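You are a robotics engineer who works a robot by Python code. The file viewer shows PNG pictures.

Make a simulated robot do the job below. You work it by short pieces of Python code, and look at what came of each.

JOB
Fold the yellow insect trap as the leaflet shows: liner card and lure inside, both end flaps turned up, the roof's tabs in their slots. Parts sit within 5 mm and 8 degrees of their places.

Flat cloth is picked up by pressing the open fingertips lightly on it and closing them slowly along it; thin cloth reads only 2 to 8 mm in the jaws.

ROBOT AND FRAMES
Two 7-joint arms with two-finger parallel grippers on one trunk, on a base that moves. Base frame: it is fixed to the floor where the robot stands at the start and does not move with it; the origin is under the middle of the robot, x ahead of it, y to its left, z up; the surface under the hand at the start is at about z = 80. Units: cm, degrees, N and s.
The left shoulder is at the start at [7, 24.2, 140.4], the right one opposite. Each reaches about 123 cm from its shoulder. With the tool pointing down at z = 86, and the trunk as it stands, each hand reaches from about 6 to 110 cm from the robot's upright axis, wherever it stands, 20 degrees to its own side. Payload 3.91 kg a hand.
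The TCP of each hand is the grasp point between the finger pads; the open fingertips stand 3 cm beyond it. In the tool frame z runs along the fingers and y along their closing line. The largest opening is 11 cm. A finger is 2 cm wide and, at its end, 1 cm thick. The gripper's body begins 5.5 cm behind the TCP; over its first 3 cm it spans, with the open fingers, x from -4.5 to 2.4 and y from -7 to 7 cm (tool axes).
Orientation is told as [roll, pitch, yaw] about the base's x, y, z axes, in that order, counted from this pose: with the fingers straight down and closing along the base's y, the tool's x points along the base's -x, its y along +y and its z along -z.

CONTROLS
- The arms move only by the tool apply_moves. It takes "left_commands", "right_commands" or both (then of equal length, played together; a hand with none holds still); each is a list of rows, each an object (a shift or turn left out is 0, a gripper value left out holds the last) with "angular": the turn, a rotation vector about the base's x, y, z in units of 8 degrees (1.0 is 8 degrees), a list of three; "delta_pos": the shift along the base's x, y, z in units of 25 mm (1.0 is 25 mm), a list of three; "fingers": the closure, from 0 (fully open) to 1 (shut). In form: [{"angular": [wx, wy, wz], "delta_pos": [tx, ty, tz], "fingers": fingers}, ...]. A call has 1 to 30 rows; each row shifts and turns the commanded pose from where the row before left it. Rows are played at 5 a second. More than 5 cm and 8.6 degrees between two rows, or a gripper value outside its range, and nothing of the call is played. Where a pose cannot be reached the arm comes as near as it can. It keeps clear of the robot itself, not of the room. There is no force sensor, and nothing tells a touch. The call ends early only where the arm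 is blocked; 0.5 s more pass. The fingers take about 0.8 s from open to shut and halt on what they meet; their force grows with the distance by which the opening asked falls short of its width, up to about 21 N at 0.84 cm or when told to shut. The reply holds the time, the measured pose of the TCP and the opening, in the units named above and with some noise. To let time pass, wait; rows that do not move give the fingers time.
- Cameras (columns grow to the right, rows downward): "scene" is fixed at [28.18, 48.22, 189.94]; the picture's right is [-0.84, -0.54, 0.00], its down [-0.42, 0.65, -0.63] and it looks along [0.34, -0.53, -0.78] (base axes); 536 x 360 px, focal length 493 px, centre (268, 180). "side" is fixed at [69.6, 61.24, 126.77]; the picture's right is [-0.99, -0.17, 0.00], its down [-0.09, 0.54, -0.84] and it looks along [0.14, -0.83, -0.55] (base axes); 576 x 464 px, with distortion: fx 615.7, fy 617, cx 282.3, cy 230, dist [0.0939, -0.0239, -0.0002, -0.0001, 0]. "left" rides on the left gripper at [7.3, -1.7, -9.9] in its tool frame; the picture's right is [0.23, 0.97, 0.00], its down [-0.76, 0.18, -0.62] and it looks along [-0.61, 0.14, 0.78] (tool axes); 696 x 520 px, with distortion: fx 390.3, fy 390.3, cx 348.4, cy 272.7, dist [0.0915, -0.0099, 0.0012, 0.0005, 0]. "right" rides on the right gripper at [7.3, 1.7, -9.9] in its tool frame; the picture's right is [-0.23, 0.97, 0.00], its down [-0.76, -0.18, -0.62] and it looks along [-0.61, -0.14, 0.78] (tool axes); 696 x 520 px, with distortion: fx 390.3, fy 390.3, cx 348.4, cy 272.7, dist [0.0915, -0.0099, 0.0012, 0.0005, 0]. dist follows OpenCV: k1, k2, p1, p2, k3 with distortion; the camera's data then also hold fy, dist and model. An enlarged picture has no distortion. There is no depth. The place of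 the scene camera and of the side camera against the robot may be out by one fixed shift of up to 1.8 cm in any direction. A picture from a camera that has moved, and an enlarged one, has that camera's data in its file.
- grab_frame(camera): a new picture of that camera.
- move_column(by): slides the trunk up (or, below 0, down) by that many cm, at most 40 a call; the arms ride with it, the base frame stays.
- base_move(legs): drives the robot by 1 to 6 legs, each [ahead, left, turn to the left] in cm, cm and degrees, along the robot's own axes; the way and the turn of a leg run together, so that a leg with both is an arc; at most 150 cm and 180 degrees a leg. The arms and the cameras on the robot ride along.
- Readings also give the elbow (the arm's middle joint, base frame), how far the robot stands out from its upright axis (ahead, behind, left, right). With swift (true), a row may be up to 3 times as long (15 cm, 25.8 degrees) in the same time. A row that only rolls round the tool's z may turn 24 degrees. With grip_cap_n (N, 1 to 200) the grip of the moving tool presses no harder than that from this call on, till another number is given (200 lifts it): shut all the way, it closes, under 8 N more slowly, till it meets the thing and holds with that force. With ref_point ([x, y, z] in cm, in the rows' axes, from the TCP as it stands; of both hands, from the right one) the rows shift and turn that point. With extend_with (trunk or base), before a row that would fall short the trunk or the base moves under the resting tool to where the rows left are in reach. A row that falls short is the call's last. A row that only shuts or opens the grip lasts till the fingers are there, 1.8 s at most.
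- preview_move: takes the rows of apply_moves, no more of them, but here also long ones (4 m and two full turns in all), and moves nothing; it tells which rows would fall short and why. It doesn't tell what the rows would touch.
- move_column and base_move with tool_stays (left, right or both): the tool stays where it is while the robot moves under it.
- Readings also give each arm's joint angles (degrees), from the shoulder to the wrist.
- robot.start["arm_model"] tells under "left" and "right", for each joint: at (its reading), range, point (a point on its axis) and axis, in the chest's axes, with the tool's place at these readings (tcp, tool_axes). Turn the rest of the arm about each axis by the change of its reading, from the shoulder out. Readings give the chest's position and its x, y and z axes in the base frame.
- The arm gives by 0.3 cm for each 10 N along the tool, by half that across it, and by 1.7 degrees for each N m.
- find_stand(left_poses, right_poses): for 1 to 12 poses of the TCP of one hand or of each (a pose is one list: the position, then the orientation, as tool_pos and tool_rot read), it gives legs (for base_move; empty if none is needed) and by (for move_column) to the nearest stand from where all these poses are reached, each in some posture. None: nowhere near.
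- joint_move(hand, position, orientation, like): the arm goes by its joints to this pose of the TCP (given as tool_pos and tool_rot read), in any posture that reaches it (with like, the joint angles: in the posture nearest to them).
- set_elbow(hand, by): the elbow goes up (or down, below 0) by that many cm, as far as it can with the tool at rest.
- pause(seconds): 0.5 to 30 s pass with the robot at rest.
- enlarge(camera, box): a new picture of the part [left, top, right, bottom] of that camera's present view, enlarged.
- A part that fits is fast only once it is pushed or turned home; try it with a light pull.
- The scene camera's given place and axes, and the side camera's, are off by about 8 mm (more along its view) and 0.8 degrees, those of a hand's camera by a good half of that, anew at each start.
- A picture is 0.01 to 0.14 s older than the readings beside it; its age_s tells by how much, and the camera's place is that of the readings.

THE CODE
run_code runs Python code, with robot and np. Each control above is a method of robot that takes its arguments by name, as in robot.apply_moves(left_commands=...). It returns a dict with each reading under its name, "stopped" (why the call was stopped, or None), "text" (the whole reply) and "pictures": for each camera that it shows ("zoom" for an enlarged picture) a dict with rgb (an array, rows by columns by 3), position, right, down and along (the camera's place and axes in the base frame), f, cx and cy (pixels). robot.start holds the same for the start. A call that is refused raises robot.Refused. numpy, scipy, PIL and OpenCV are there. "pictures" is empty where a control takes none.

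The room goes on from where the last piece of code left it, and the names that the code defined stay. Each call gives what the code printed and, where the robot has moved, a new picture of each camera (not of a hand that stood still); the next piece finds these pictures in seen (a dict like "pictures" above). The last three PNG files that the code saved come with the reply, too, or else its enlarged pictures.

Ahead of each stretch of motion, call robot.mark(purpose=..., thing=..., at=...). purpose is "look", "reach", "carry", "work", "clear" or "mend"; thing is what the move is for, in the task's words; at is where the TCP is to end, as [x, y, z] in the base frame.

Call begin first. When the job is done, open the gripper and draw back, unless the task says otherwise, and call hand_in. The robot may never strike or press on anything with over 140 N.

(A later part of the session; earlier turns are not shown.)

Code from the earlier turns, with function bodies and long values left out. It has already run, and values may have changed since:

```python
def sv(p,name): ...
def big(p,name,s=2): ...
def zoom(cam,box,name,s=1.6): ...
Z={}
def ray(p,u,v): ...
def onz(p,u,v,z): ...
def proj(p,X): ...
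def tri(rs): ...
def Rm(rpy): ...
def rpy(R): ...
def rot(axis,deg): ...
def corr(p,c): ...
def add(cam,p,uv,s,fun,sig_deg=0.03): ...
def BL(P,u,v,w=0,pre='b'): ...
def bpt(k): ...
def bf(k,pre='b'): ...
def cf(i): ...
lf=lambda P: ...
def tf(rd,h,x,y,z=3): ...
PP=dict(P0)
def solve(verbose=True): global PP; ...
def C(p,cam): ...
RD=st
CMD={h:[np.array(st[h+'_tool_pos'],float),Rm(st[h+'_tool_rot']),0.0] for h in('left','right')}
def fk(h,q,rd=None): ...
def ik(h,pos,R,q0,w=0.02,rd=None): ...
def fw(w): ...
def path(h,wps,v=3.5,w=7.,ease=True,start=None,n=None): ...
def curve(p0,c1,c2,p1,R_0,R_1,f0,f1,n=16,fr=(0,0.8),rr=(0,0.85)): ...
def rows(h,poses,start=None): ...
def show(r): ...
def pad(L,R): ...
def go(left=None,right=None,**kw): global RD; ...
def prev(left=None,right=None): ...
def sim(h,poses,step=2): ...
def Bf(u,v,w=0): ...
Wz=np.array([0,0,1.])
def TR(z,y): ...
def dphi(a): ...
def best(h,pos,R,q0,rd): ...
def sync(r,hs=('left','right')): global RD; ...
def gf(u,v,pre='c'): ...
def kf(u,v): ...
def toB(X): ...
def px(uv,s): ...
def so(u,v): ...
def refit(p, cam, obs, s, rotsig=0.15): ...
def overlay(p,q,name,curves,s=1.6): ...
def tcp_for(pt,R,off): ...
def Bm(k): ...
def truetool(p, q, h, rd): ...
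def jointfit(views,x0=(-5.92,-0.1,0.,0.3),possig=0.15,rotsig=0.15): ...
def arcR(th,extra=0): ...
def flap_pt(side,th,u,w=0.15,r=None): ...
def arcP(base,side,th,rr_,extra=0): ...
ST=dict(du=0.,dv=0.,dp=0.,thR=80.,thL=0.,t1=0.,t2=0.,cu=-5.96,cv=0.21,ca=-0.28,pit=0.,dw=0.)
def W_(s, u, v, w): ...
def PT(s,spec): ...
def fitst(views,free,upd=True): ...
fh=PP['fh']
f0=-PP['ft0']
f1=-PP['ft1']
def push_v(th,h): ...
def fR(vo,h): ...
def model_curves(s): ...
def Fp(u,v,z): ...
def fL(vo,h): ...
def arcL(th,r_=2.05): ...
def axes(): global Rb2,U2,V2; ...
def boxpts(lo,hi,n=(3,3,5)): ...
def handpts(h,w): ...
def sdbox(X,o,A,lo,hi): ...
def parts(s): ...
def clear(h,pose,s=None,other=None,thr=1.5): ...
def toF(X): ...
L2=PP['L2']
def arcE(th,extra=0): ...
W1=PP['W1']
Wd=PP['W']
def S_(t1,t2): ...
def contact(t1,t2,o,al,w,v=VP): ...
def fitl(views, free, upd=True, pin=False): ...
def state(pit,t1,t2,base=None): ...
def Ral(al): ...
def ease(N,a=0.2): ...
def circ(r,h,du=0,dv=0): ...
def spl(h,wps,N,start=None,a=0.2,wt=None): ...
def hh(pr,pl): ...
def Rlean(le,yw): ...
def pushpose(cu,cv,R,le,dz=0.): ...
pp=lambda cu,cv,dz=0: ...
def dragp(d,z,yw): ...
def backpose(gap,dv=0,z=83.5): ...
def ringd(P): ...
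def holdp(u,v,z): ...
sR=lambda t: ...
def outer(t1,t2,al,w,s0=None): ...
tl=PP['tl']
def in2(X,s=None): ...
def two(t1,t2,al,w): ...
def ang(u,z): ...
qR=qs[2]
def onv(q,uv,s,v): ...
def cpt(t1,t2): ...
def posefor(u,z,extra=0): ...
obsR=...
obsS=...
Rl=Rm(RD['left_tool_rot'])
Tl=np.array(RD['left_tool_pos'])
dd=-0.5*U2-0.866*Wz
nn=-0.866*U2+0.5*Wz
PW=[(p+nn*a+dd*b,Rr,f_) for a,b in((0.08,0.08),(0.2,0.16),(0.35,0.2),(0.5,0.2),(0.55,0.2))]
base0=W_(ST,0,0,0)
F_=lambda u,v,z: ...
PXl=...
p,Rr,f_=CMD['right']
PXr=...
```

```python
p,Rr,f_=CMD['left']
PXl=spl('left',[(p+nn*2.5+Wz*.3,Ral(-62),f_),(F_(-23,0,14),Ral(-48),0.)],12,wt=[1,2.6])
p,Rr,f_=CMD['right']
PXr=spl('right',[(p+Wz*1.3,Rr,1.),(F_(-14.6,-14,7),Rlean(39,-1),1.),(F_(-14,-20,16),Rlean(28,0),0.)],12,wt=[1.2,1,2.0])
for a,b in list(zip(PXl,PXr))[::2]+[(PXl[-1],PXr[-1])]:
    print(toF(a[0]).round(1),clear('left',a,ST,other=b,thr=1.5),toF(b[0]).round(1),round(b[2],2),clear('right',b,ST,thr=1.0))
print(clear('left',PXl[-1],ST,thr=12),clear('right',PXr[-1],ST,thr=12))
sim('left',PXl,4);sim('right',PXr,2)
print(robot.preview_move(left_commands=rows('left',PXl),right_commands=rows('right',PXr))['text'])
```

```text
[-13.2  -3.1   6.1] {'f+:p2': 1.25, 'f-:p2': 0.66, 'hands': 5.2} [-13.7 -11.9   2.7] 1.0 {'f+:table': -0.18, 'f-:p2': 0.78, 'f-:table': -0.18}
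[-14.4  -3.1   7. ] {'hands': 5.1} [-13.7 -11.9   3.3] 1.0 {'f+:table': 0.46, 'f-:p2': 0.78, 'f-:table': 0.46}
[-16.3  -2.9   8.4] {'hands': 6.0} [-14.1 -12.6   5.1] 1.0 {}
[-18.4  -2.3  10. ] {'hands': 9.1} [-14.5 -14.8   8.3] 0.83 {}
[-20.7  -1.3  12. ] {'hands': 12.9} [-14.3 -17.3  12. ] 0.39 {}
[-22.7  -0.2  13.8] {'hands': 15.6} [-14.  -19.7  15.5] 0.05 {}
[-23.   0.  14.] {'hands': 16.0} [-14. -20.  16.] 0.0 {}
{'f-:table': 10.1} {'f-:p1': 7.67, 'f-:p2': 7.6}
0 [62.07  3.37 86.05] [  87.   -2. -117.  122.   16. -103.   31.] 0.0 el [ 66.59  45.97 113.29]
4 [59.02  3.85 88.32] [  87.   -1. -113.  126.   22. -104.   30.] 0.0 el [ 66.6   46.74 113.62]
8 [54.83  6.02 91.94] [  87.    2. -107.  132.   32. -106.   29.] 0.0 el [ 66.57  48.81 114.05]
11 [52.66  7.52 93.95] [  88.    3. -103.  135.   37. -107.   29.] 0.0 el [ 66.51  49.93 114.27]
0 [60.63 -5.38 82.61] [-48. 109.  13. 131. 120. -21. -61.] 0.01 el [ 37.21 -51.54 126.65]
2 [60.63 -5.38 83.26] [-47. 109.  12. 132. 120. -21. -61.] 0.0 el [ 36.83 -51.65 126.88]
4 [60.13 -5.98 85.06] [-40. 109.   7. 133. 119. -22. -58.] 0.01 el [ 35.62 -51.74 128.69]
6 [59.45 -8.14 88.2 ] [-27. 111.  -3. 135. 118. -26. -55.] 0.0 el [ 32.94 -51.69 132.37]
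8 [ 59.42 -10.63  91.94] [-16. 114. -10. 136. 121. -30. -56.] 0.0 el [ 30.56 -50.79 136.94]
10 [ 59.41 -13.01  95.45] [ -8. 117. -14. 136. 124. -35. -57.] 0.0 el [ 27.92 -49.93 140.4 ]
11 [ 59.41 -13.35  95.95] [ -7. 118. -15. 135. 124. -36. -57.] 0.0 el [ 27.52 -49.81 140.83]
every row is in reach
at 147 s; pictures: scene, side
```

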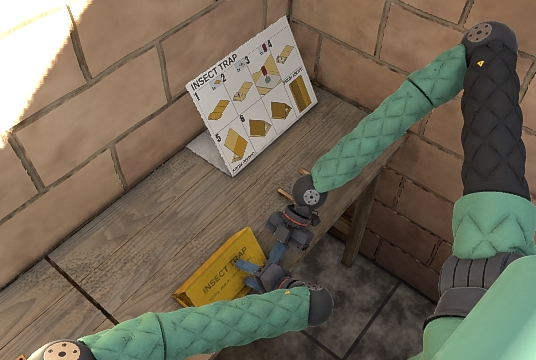

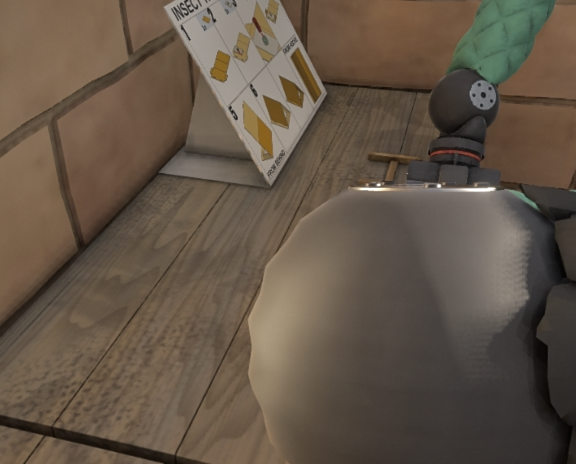

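```python
PXr=spl('right',[(p+Wz*1.3,Rr,1.),(F_(-14.6,-14,7),Rlean(39,-1),1.),(F_(-15,-22,20),Rlean(26,0),0.)],13,wt=[1.3,1,2.4])
p,Rr,f_=CMD['left']
PXl=spl('left',[(p+nn*2.5+Wz*.3,Ral(-62),f_),(F_(-23.5,0,15),Ral(-47),0.)],13,wt=[1,2.6])
sim('right',PXr,4);print(clear('right',PXr[-1],ST,thr=14))
t=robot.preview_move(left_commands=rows('left',PXl),right_commands=rows('right',PXr))['text'];print(t)
if 'every row' in t:
    robot.mark(purpose='clear',thing='insect trap',at=PXl[-1][0].round(1).tolist())
    go(left=PXl,right=PXr);RD51=RD
    Z['s51']=zoom('scene',[165,215,285,340],'a.png',2.5)
    Z['r51']=zoom('right',[0,0,696,400],'c.png',1.6)
    Z['l51']=zoom('left',[0,0,696,420],'b.png',1.6)
```

```text
0 [60.63 -5.38 82.61] [-48. 109.  13. 131. 120. -21. -61.] 0.01 el [ 37.21 -51.54 126.65]
4 [60.34 -5.78 84.75] [-41. 109.   8. 133. 119. -22. -58.] 0.0 el [ 35.99 -51.67 128.36]
8 [ 58.64 -10.64  92.34] [-14. 115. -12. 137. 122. -30. -56.] 0.01 el [ 29.84 -50.78 137.46]
12 [ 58.19 -15.23  99.95] [  2. 121. -20. 136. 129. -40. -60.] 0.0 el [ 23.54 -48.9  143.91]
{'f-:p1': 11.68, 'f-:p2': 11.61}
every row is in reach
t 149.8 stopped None
left [52.11, 7.61, 95.01] [46.9, 0.2, -96.5] w 10.82 err [-0.05  0.04  0.06] [ 0.21  0.08 -0.2 ] q [97.7, -0.6, -107.0, 137.0, 45.2, -102.2, 37.9] el [66.97, 46.99, 123.56]
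right [58.11, -15.16, 99.97] [0.3, -26.5, 83.3] w 11.01 err [-0.08  0.07  0.02] [ 0.53  0.21 -0.27] q [5.4, 120.6, -22.6, 137.9, 127.8, -40.1, -59.6] el [22.39, -48.95, 143.89]
chest [9.0, 21.1, 117.27] [70.5, 27.0, 31.0, 82.1]
at 150 s; pictures: scene, right, left, side, a.png, c.png, b.png
```

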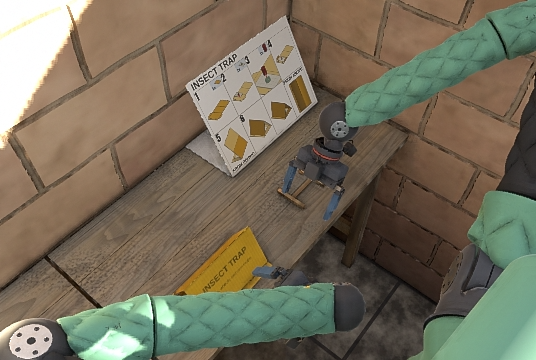

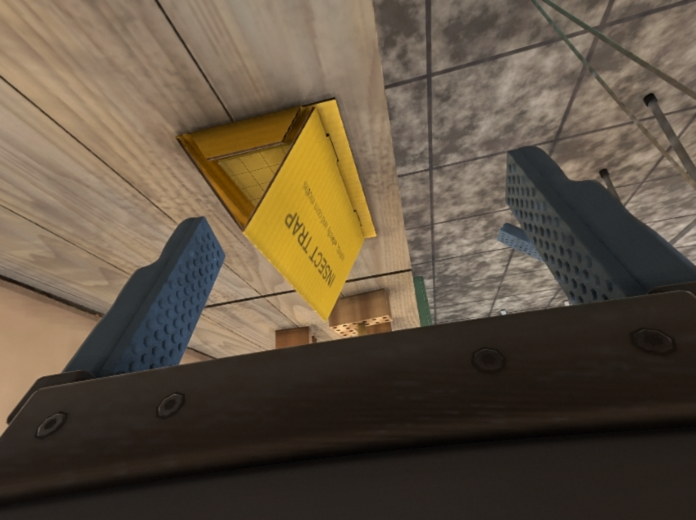

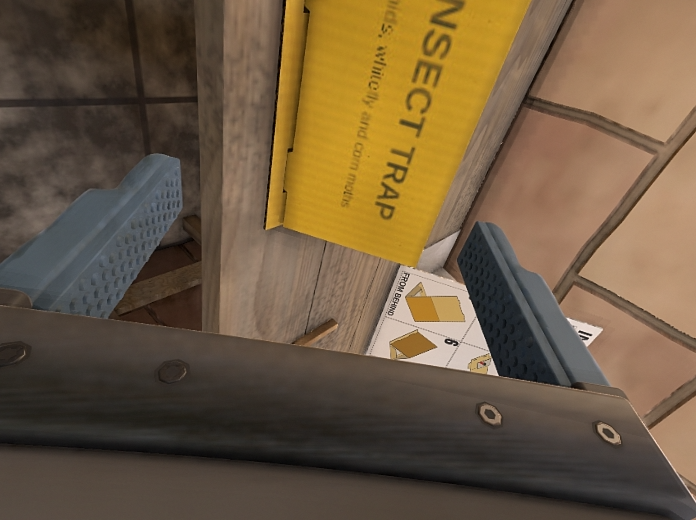

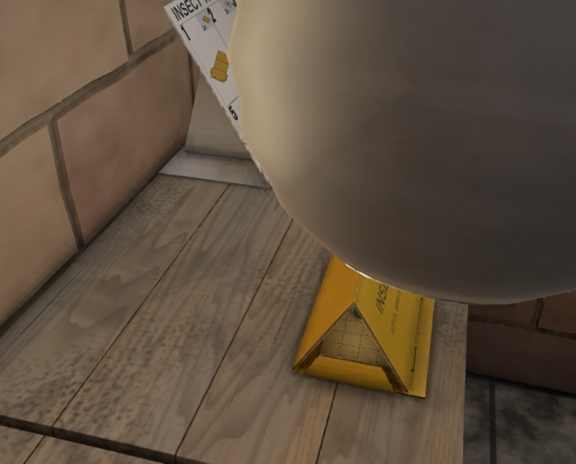

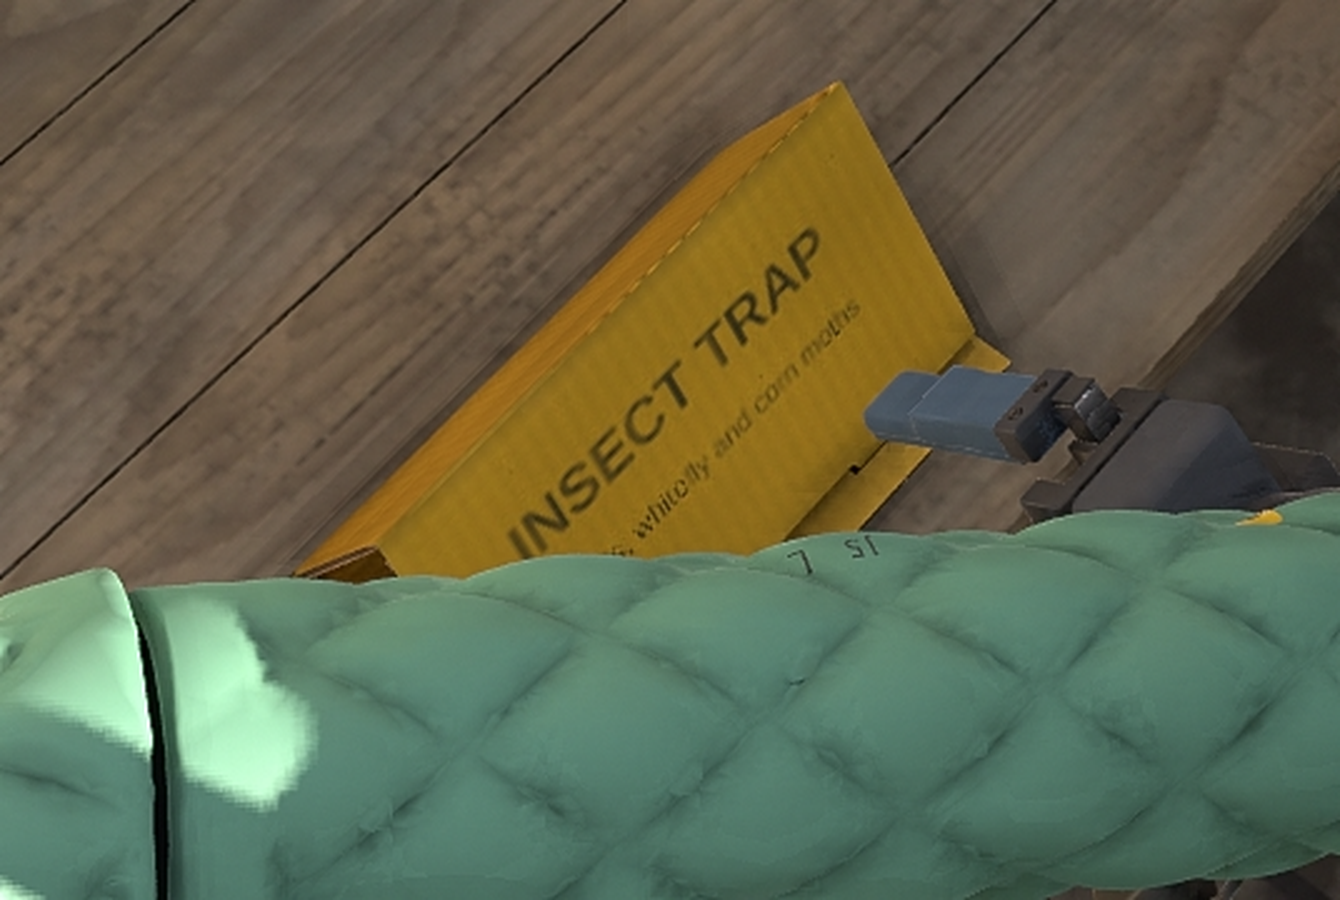

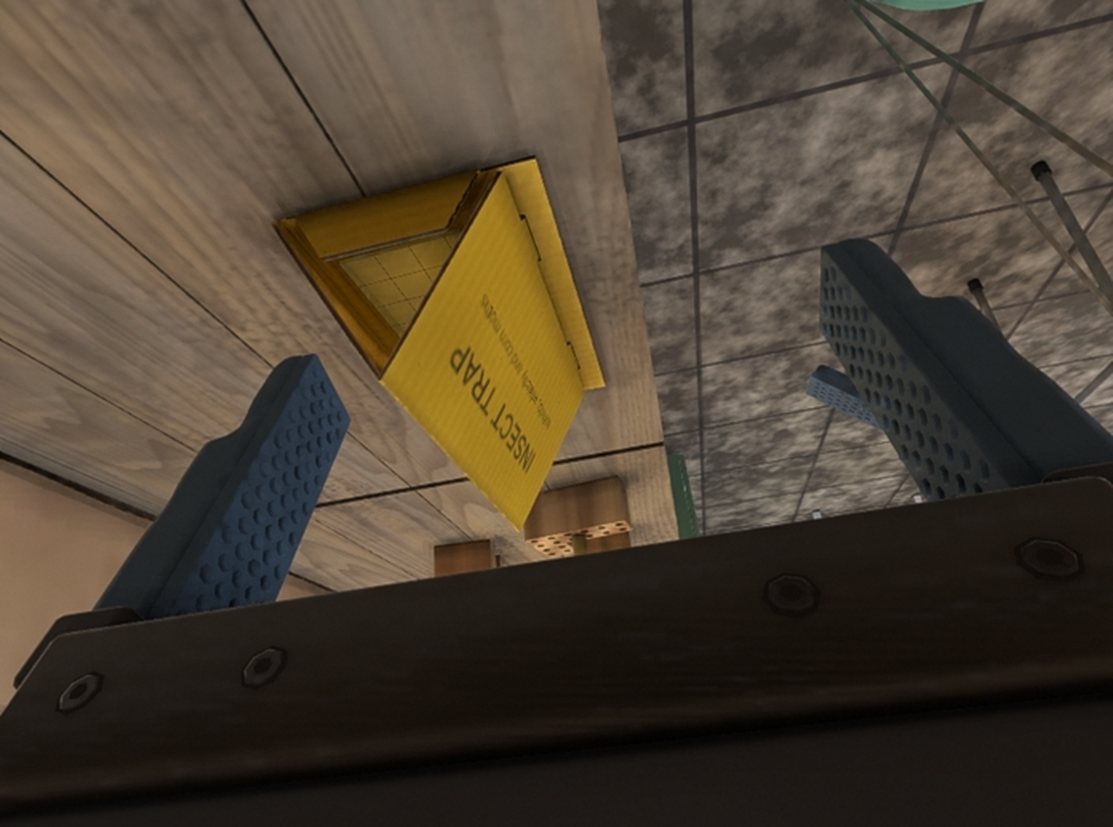

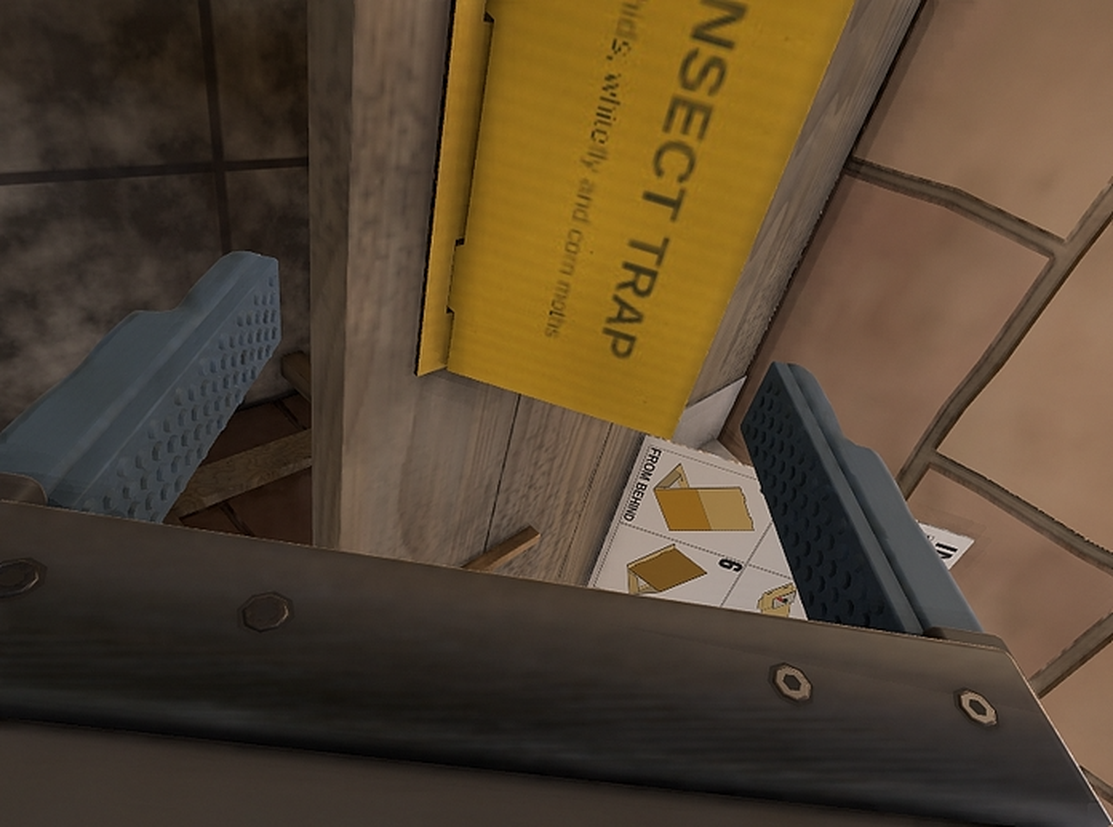

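```python
Z['d52']=zoom('side',[275,270,455,415],'a.png',2)
Z['r52']=zoom('right',[165,80,385,250],'b.png',1.6)
Z['s52']=zoom('scene',[180,10,325,180],'c.png',2.6)
```

```text
at 150 s; pictures: a.png, b.png, c.png
```

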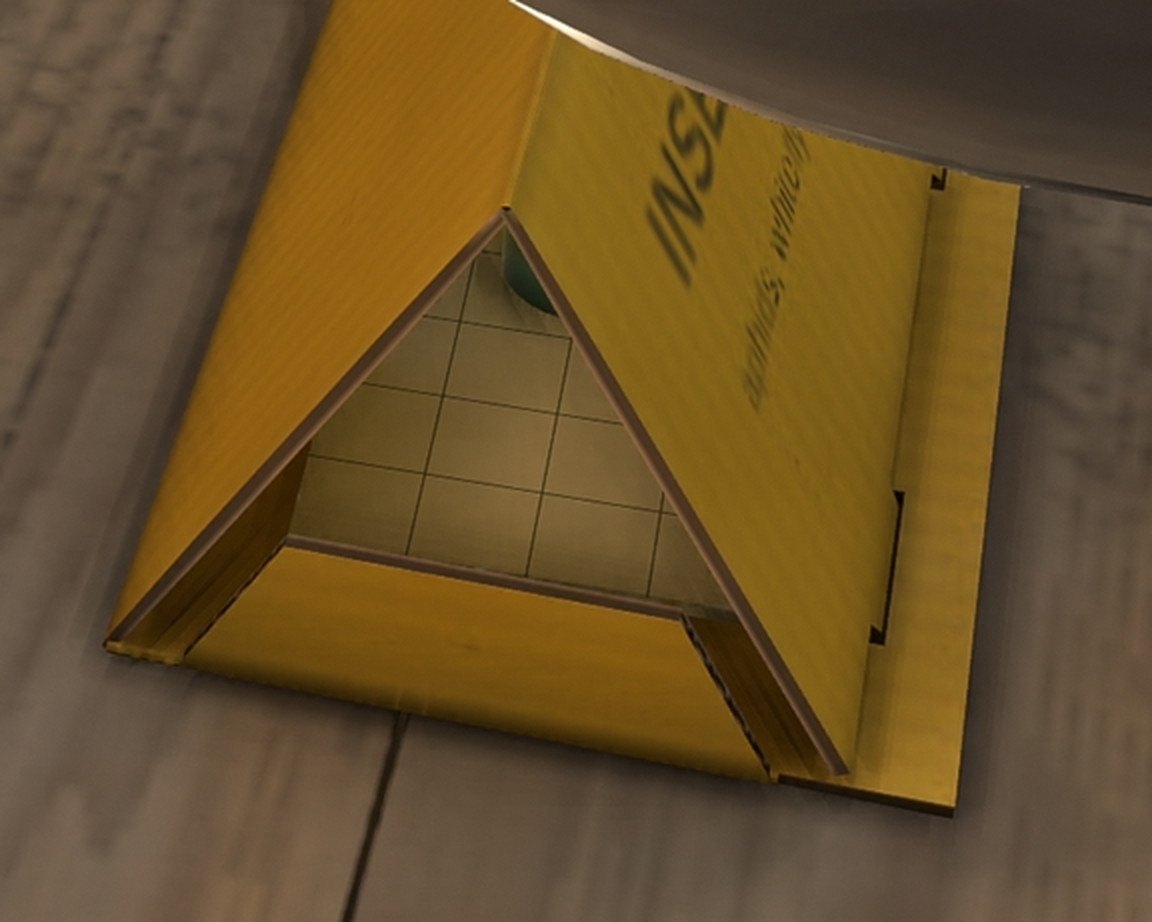

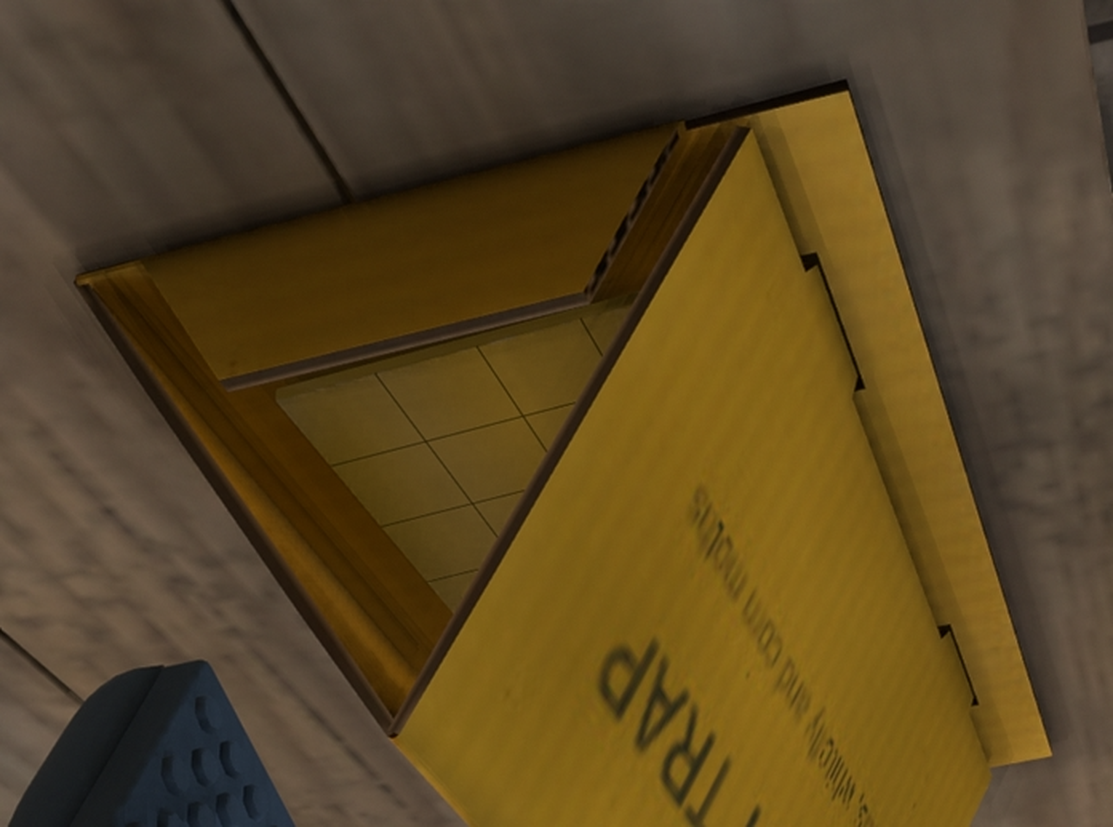

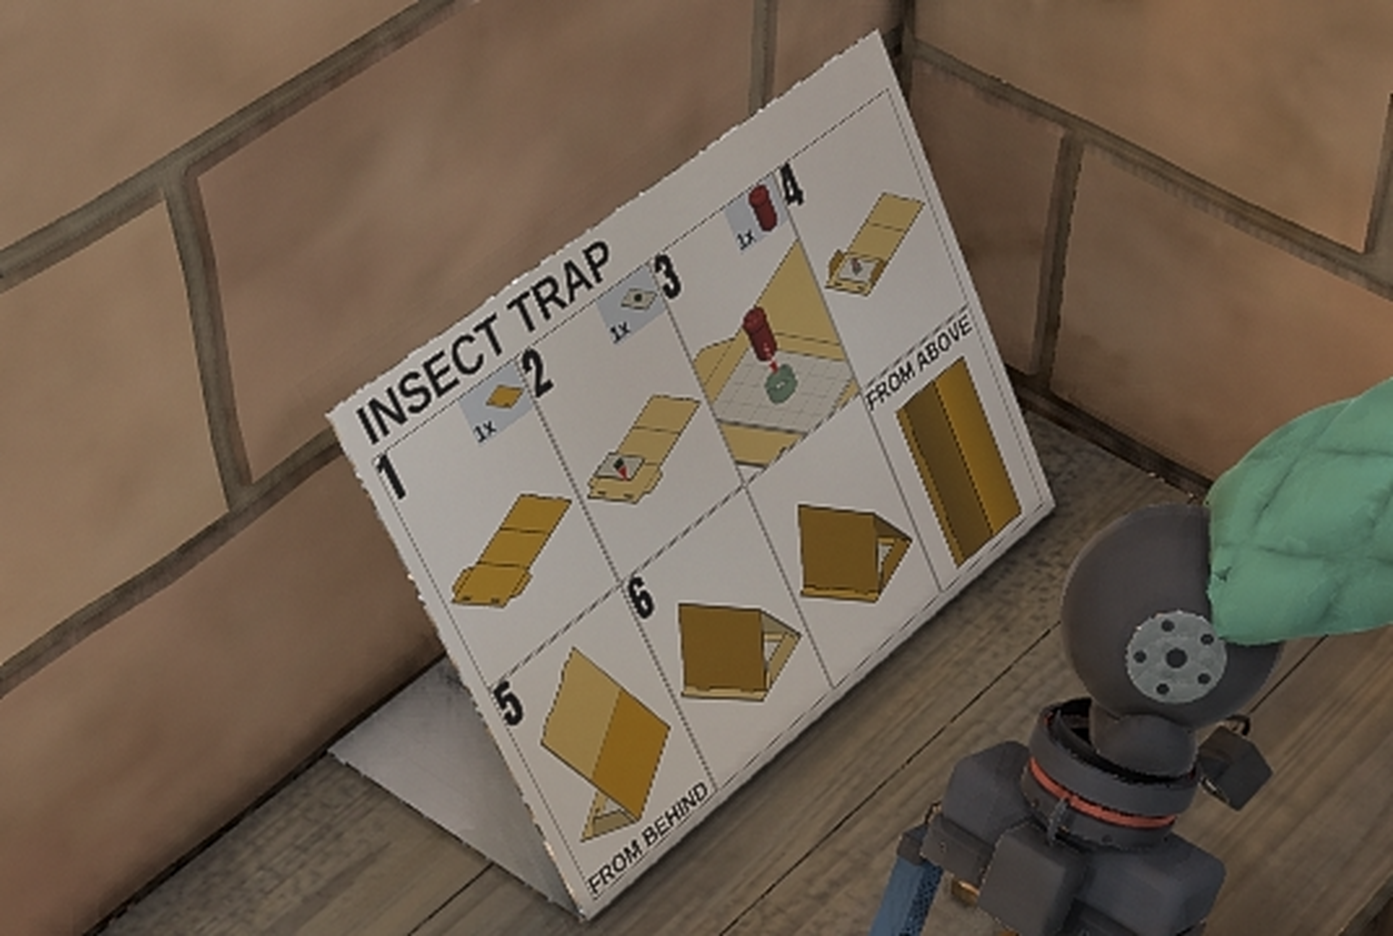

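```python
h=.125
obsD=[(('F',-PP['Lf'],Wd,h),(955,807)),(('F',-PP['Lf'],Wd,-h),(954,818)),(('F',-PP['fr1'],Wd,h),(779,776)),(('F',0,Wd,0),(103,646)),(('F',-PP['s1'],PP['sv1'],h),(884,645)),(('F',-PP['s1'],PP['sv0'],h),(904,492)),(('F',-PP['s1'],-PP['sv0'],h),(944,190)),
(('2',0,W1,0),(506,212)),(('2',L2,W1,-h),(850,771)),(('L',f0,fh,-h),(285,545)),(('L',f1,fh,-h),(681,620)),(('L',f0,fh,h),(288,535)),
(('K',2,2),(460,321)),(('K',0,2),(571,339)),(('K',2,4),(443,396)),(('K',0,4),(558,413)),(('K',2,6),(424,474)),(('K',0,6),(542,492)),(('K',-2,6),(661,511)),(('K',4,6),(307,456))]
obsR=[(('F',-PP['Lf'],-Wd,h),(849,90)),(('F',-PP['Lf'],-Wd,-h),(847,79)),(('F',-PP['Lf'],Wd,h),(1052,756)),(('F',-PP['fr1'],-Wd,h),(686,128)),(('F',0,-Wd,0),(74,281)),(('F',-PP['s1'],-PP['sv1'],h),(817,253)),(('F',-PP['s1'],-PP['sv0'],h),(865,389)),(('F',-PP['s1'],PP['sv0'],h),(950,625)),(('F',-PP['s1'],PP['sv1'],h),(978,704)),
(('2',0,-W1,0),(393,733)),(('2',L2,-W1,-h),(751,128)),(('R',f0,fh,-h),(220,380)),(('R',f1,fh,-h),(585,292)),(('R',f0,fh,h),(228,391)),
(('K',2,-6),(426,441)),(('K',0,-6),(525,416)),(('K',2,-4),(474,503)),(('K',4,-6),(333,465)),(('K',4,-4),(382,526))]
qs=fitl([(Z['d52'],'side',obsD,2),(Z['r52'],'right',obsR,1.6)],['du','dv','dp','t1','t2','thR','thL','cu','cv','ca'])
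print('tab tip',toF(PT(ST,('2',L2+tl,0,0))))
overlay(Z['d52'],qs[0],'a.png',model_curves(ST)[:8]+[(circ(1.5,0),(0,255,0)),(circ(1.05,1.2),(255,0,0))],2)
Z['d52b']=zoom('side',[335,292,375,324],'b.png',1.6)
```

```text
{'du': (-0.87, 0.03), 'dv': (0.63, 0.04), 'dp': (0.49, 0.07), 't1': (119.37, 0.07), 't2': (120.32, 0.09), 'thR': (90.3, 0.32), 'thL': (89.71, 0.42), 'cu': (-6.11, 0.01), 'cv': (0.11, 0.01), 'ca': (1.58, 0.11)} rms 1.13 [array([-0.27, -0.17, -0.02,  0.09,  0.15, -0.02])]
tab tip [-12.02  -0.08  -0.01]
at 150 s; pictures: a.png, b.png
```

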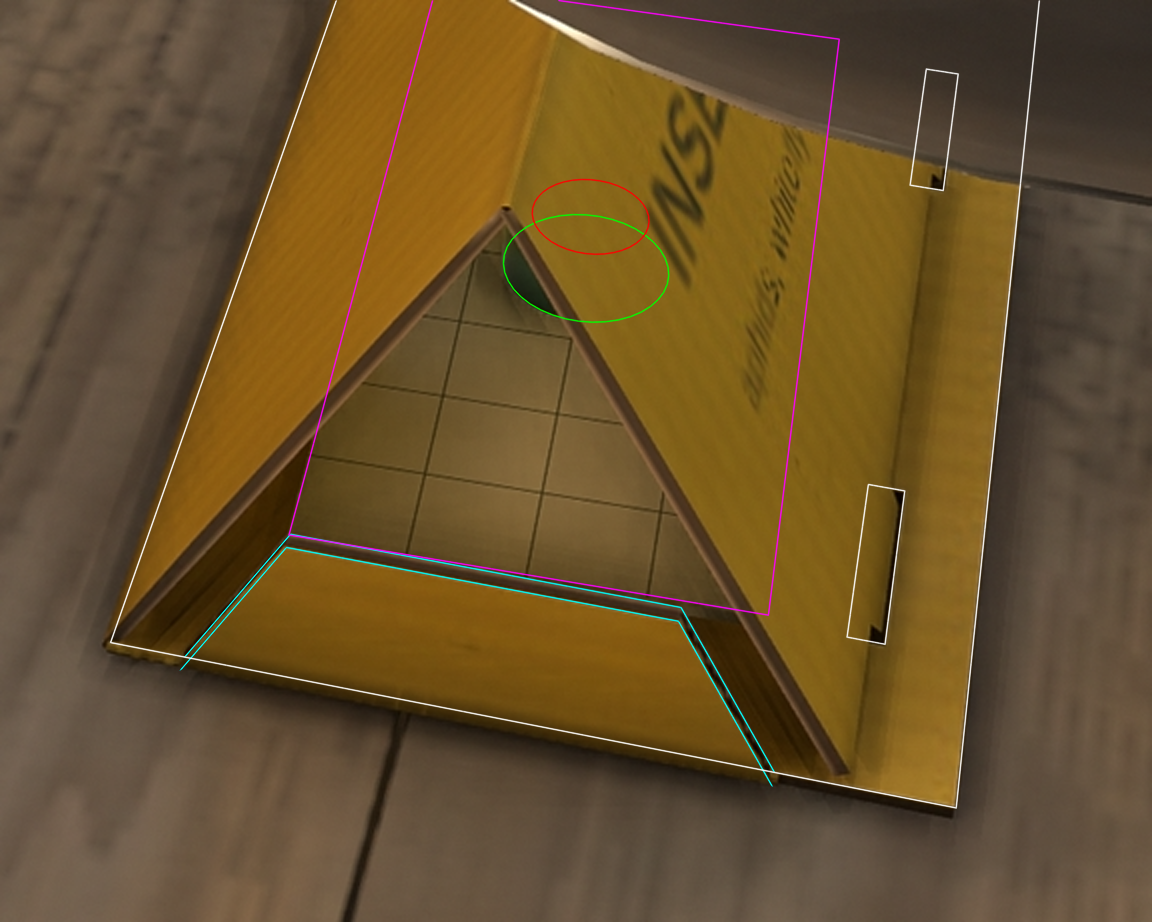

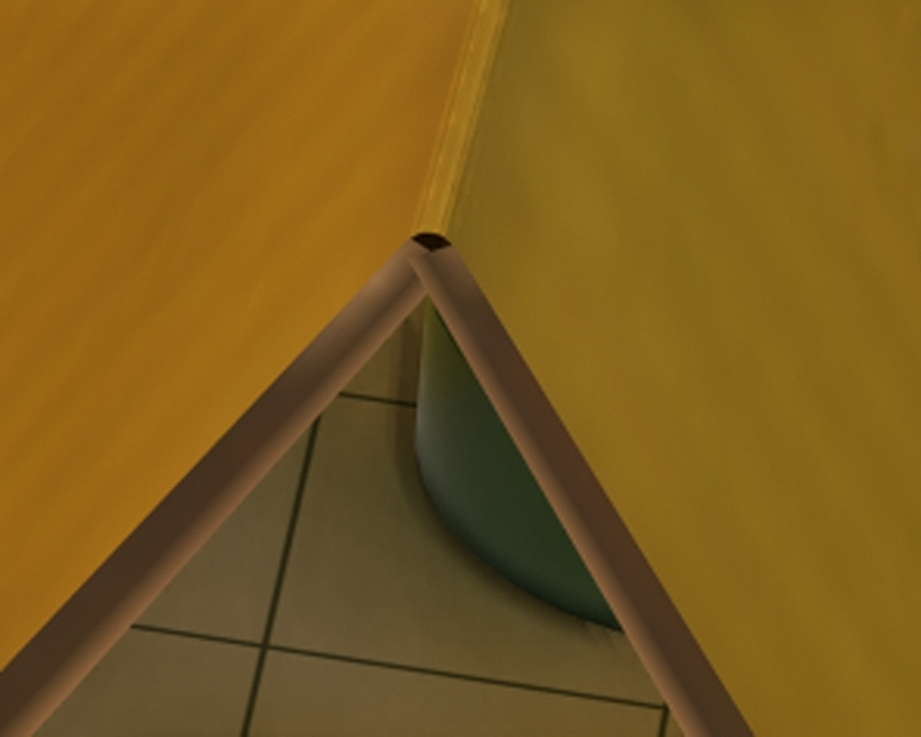

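Request:
hand_in()

```text
Handed in.
```

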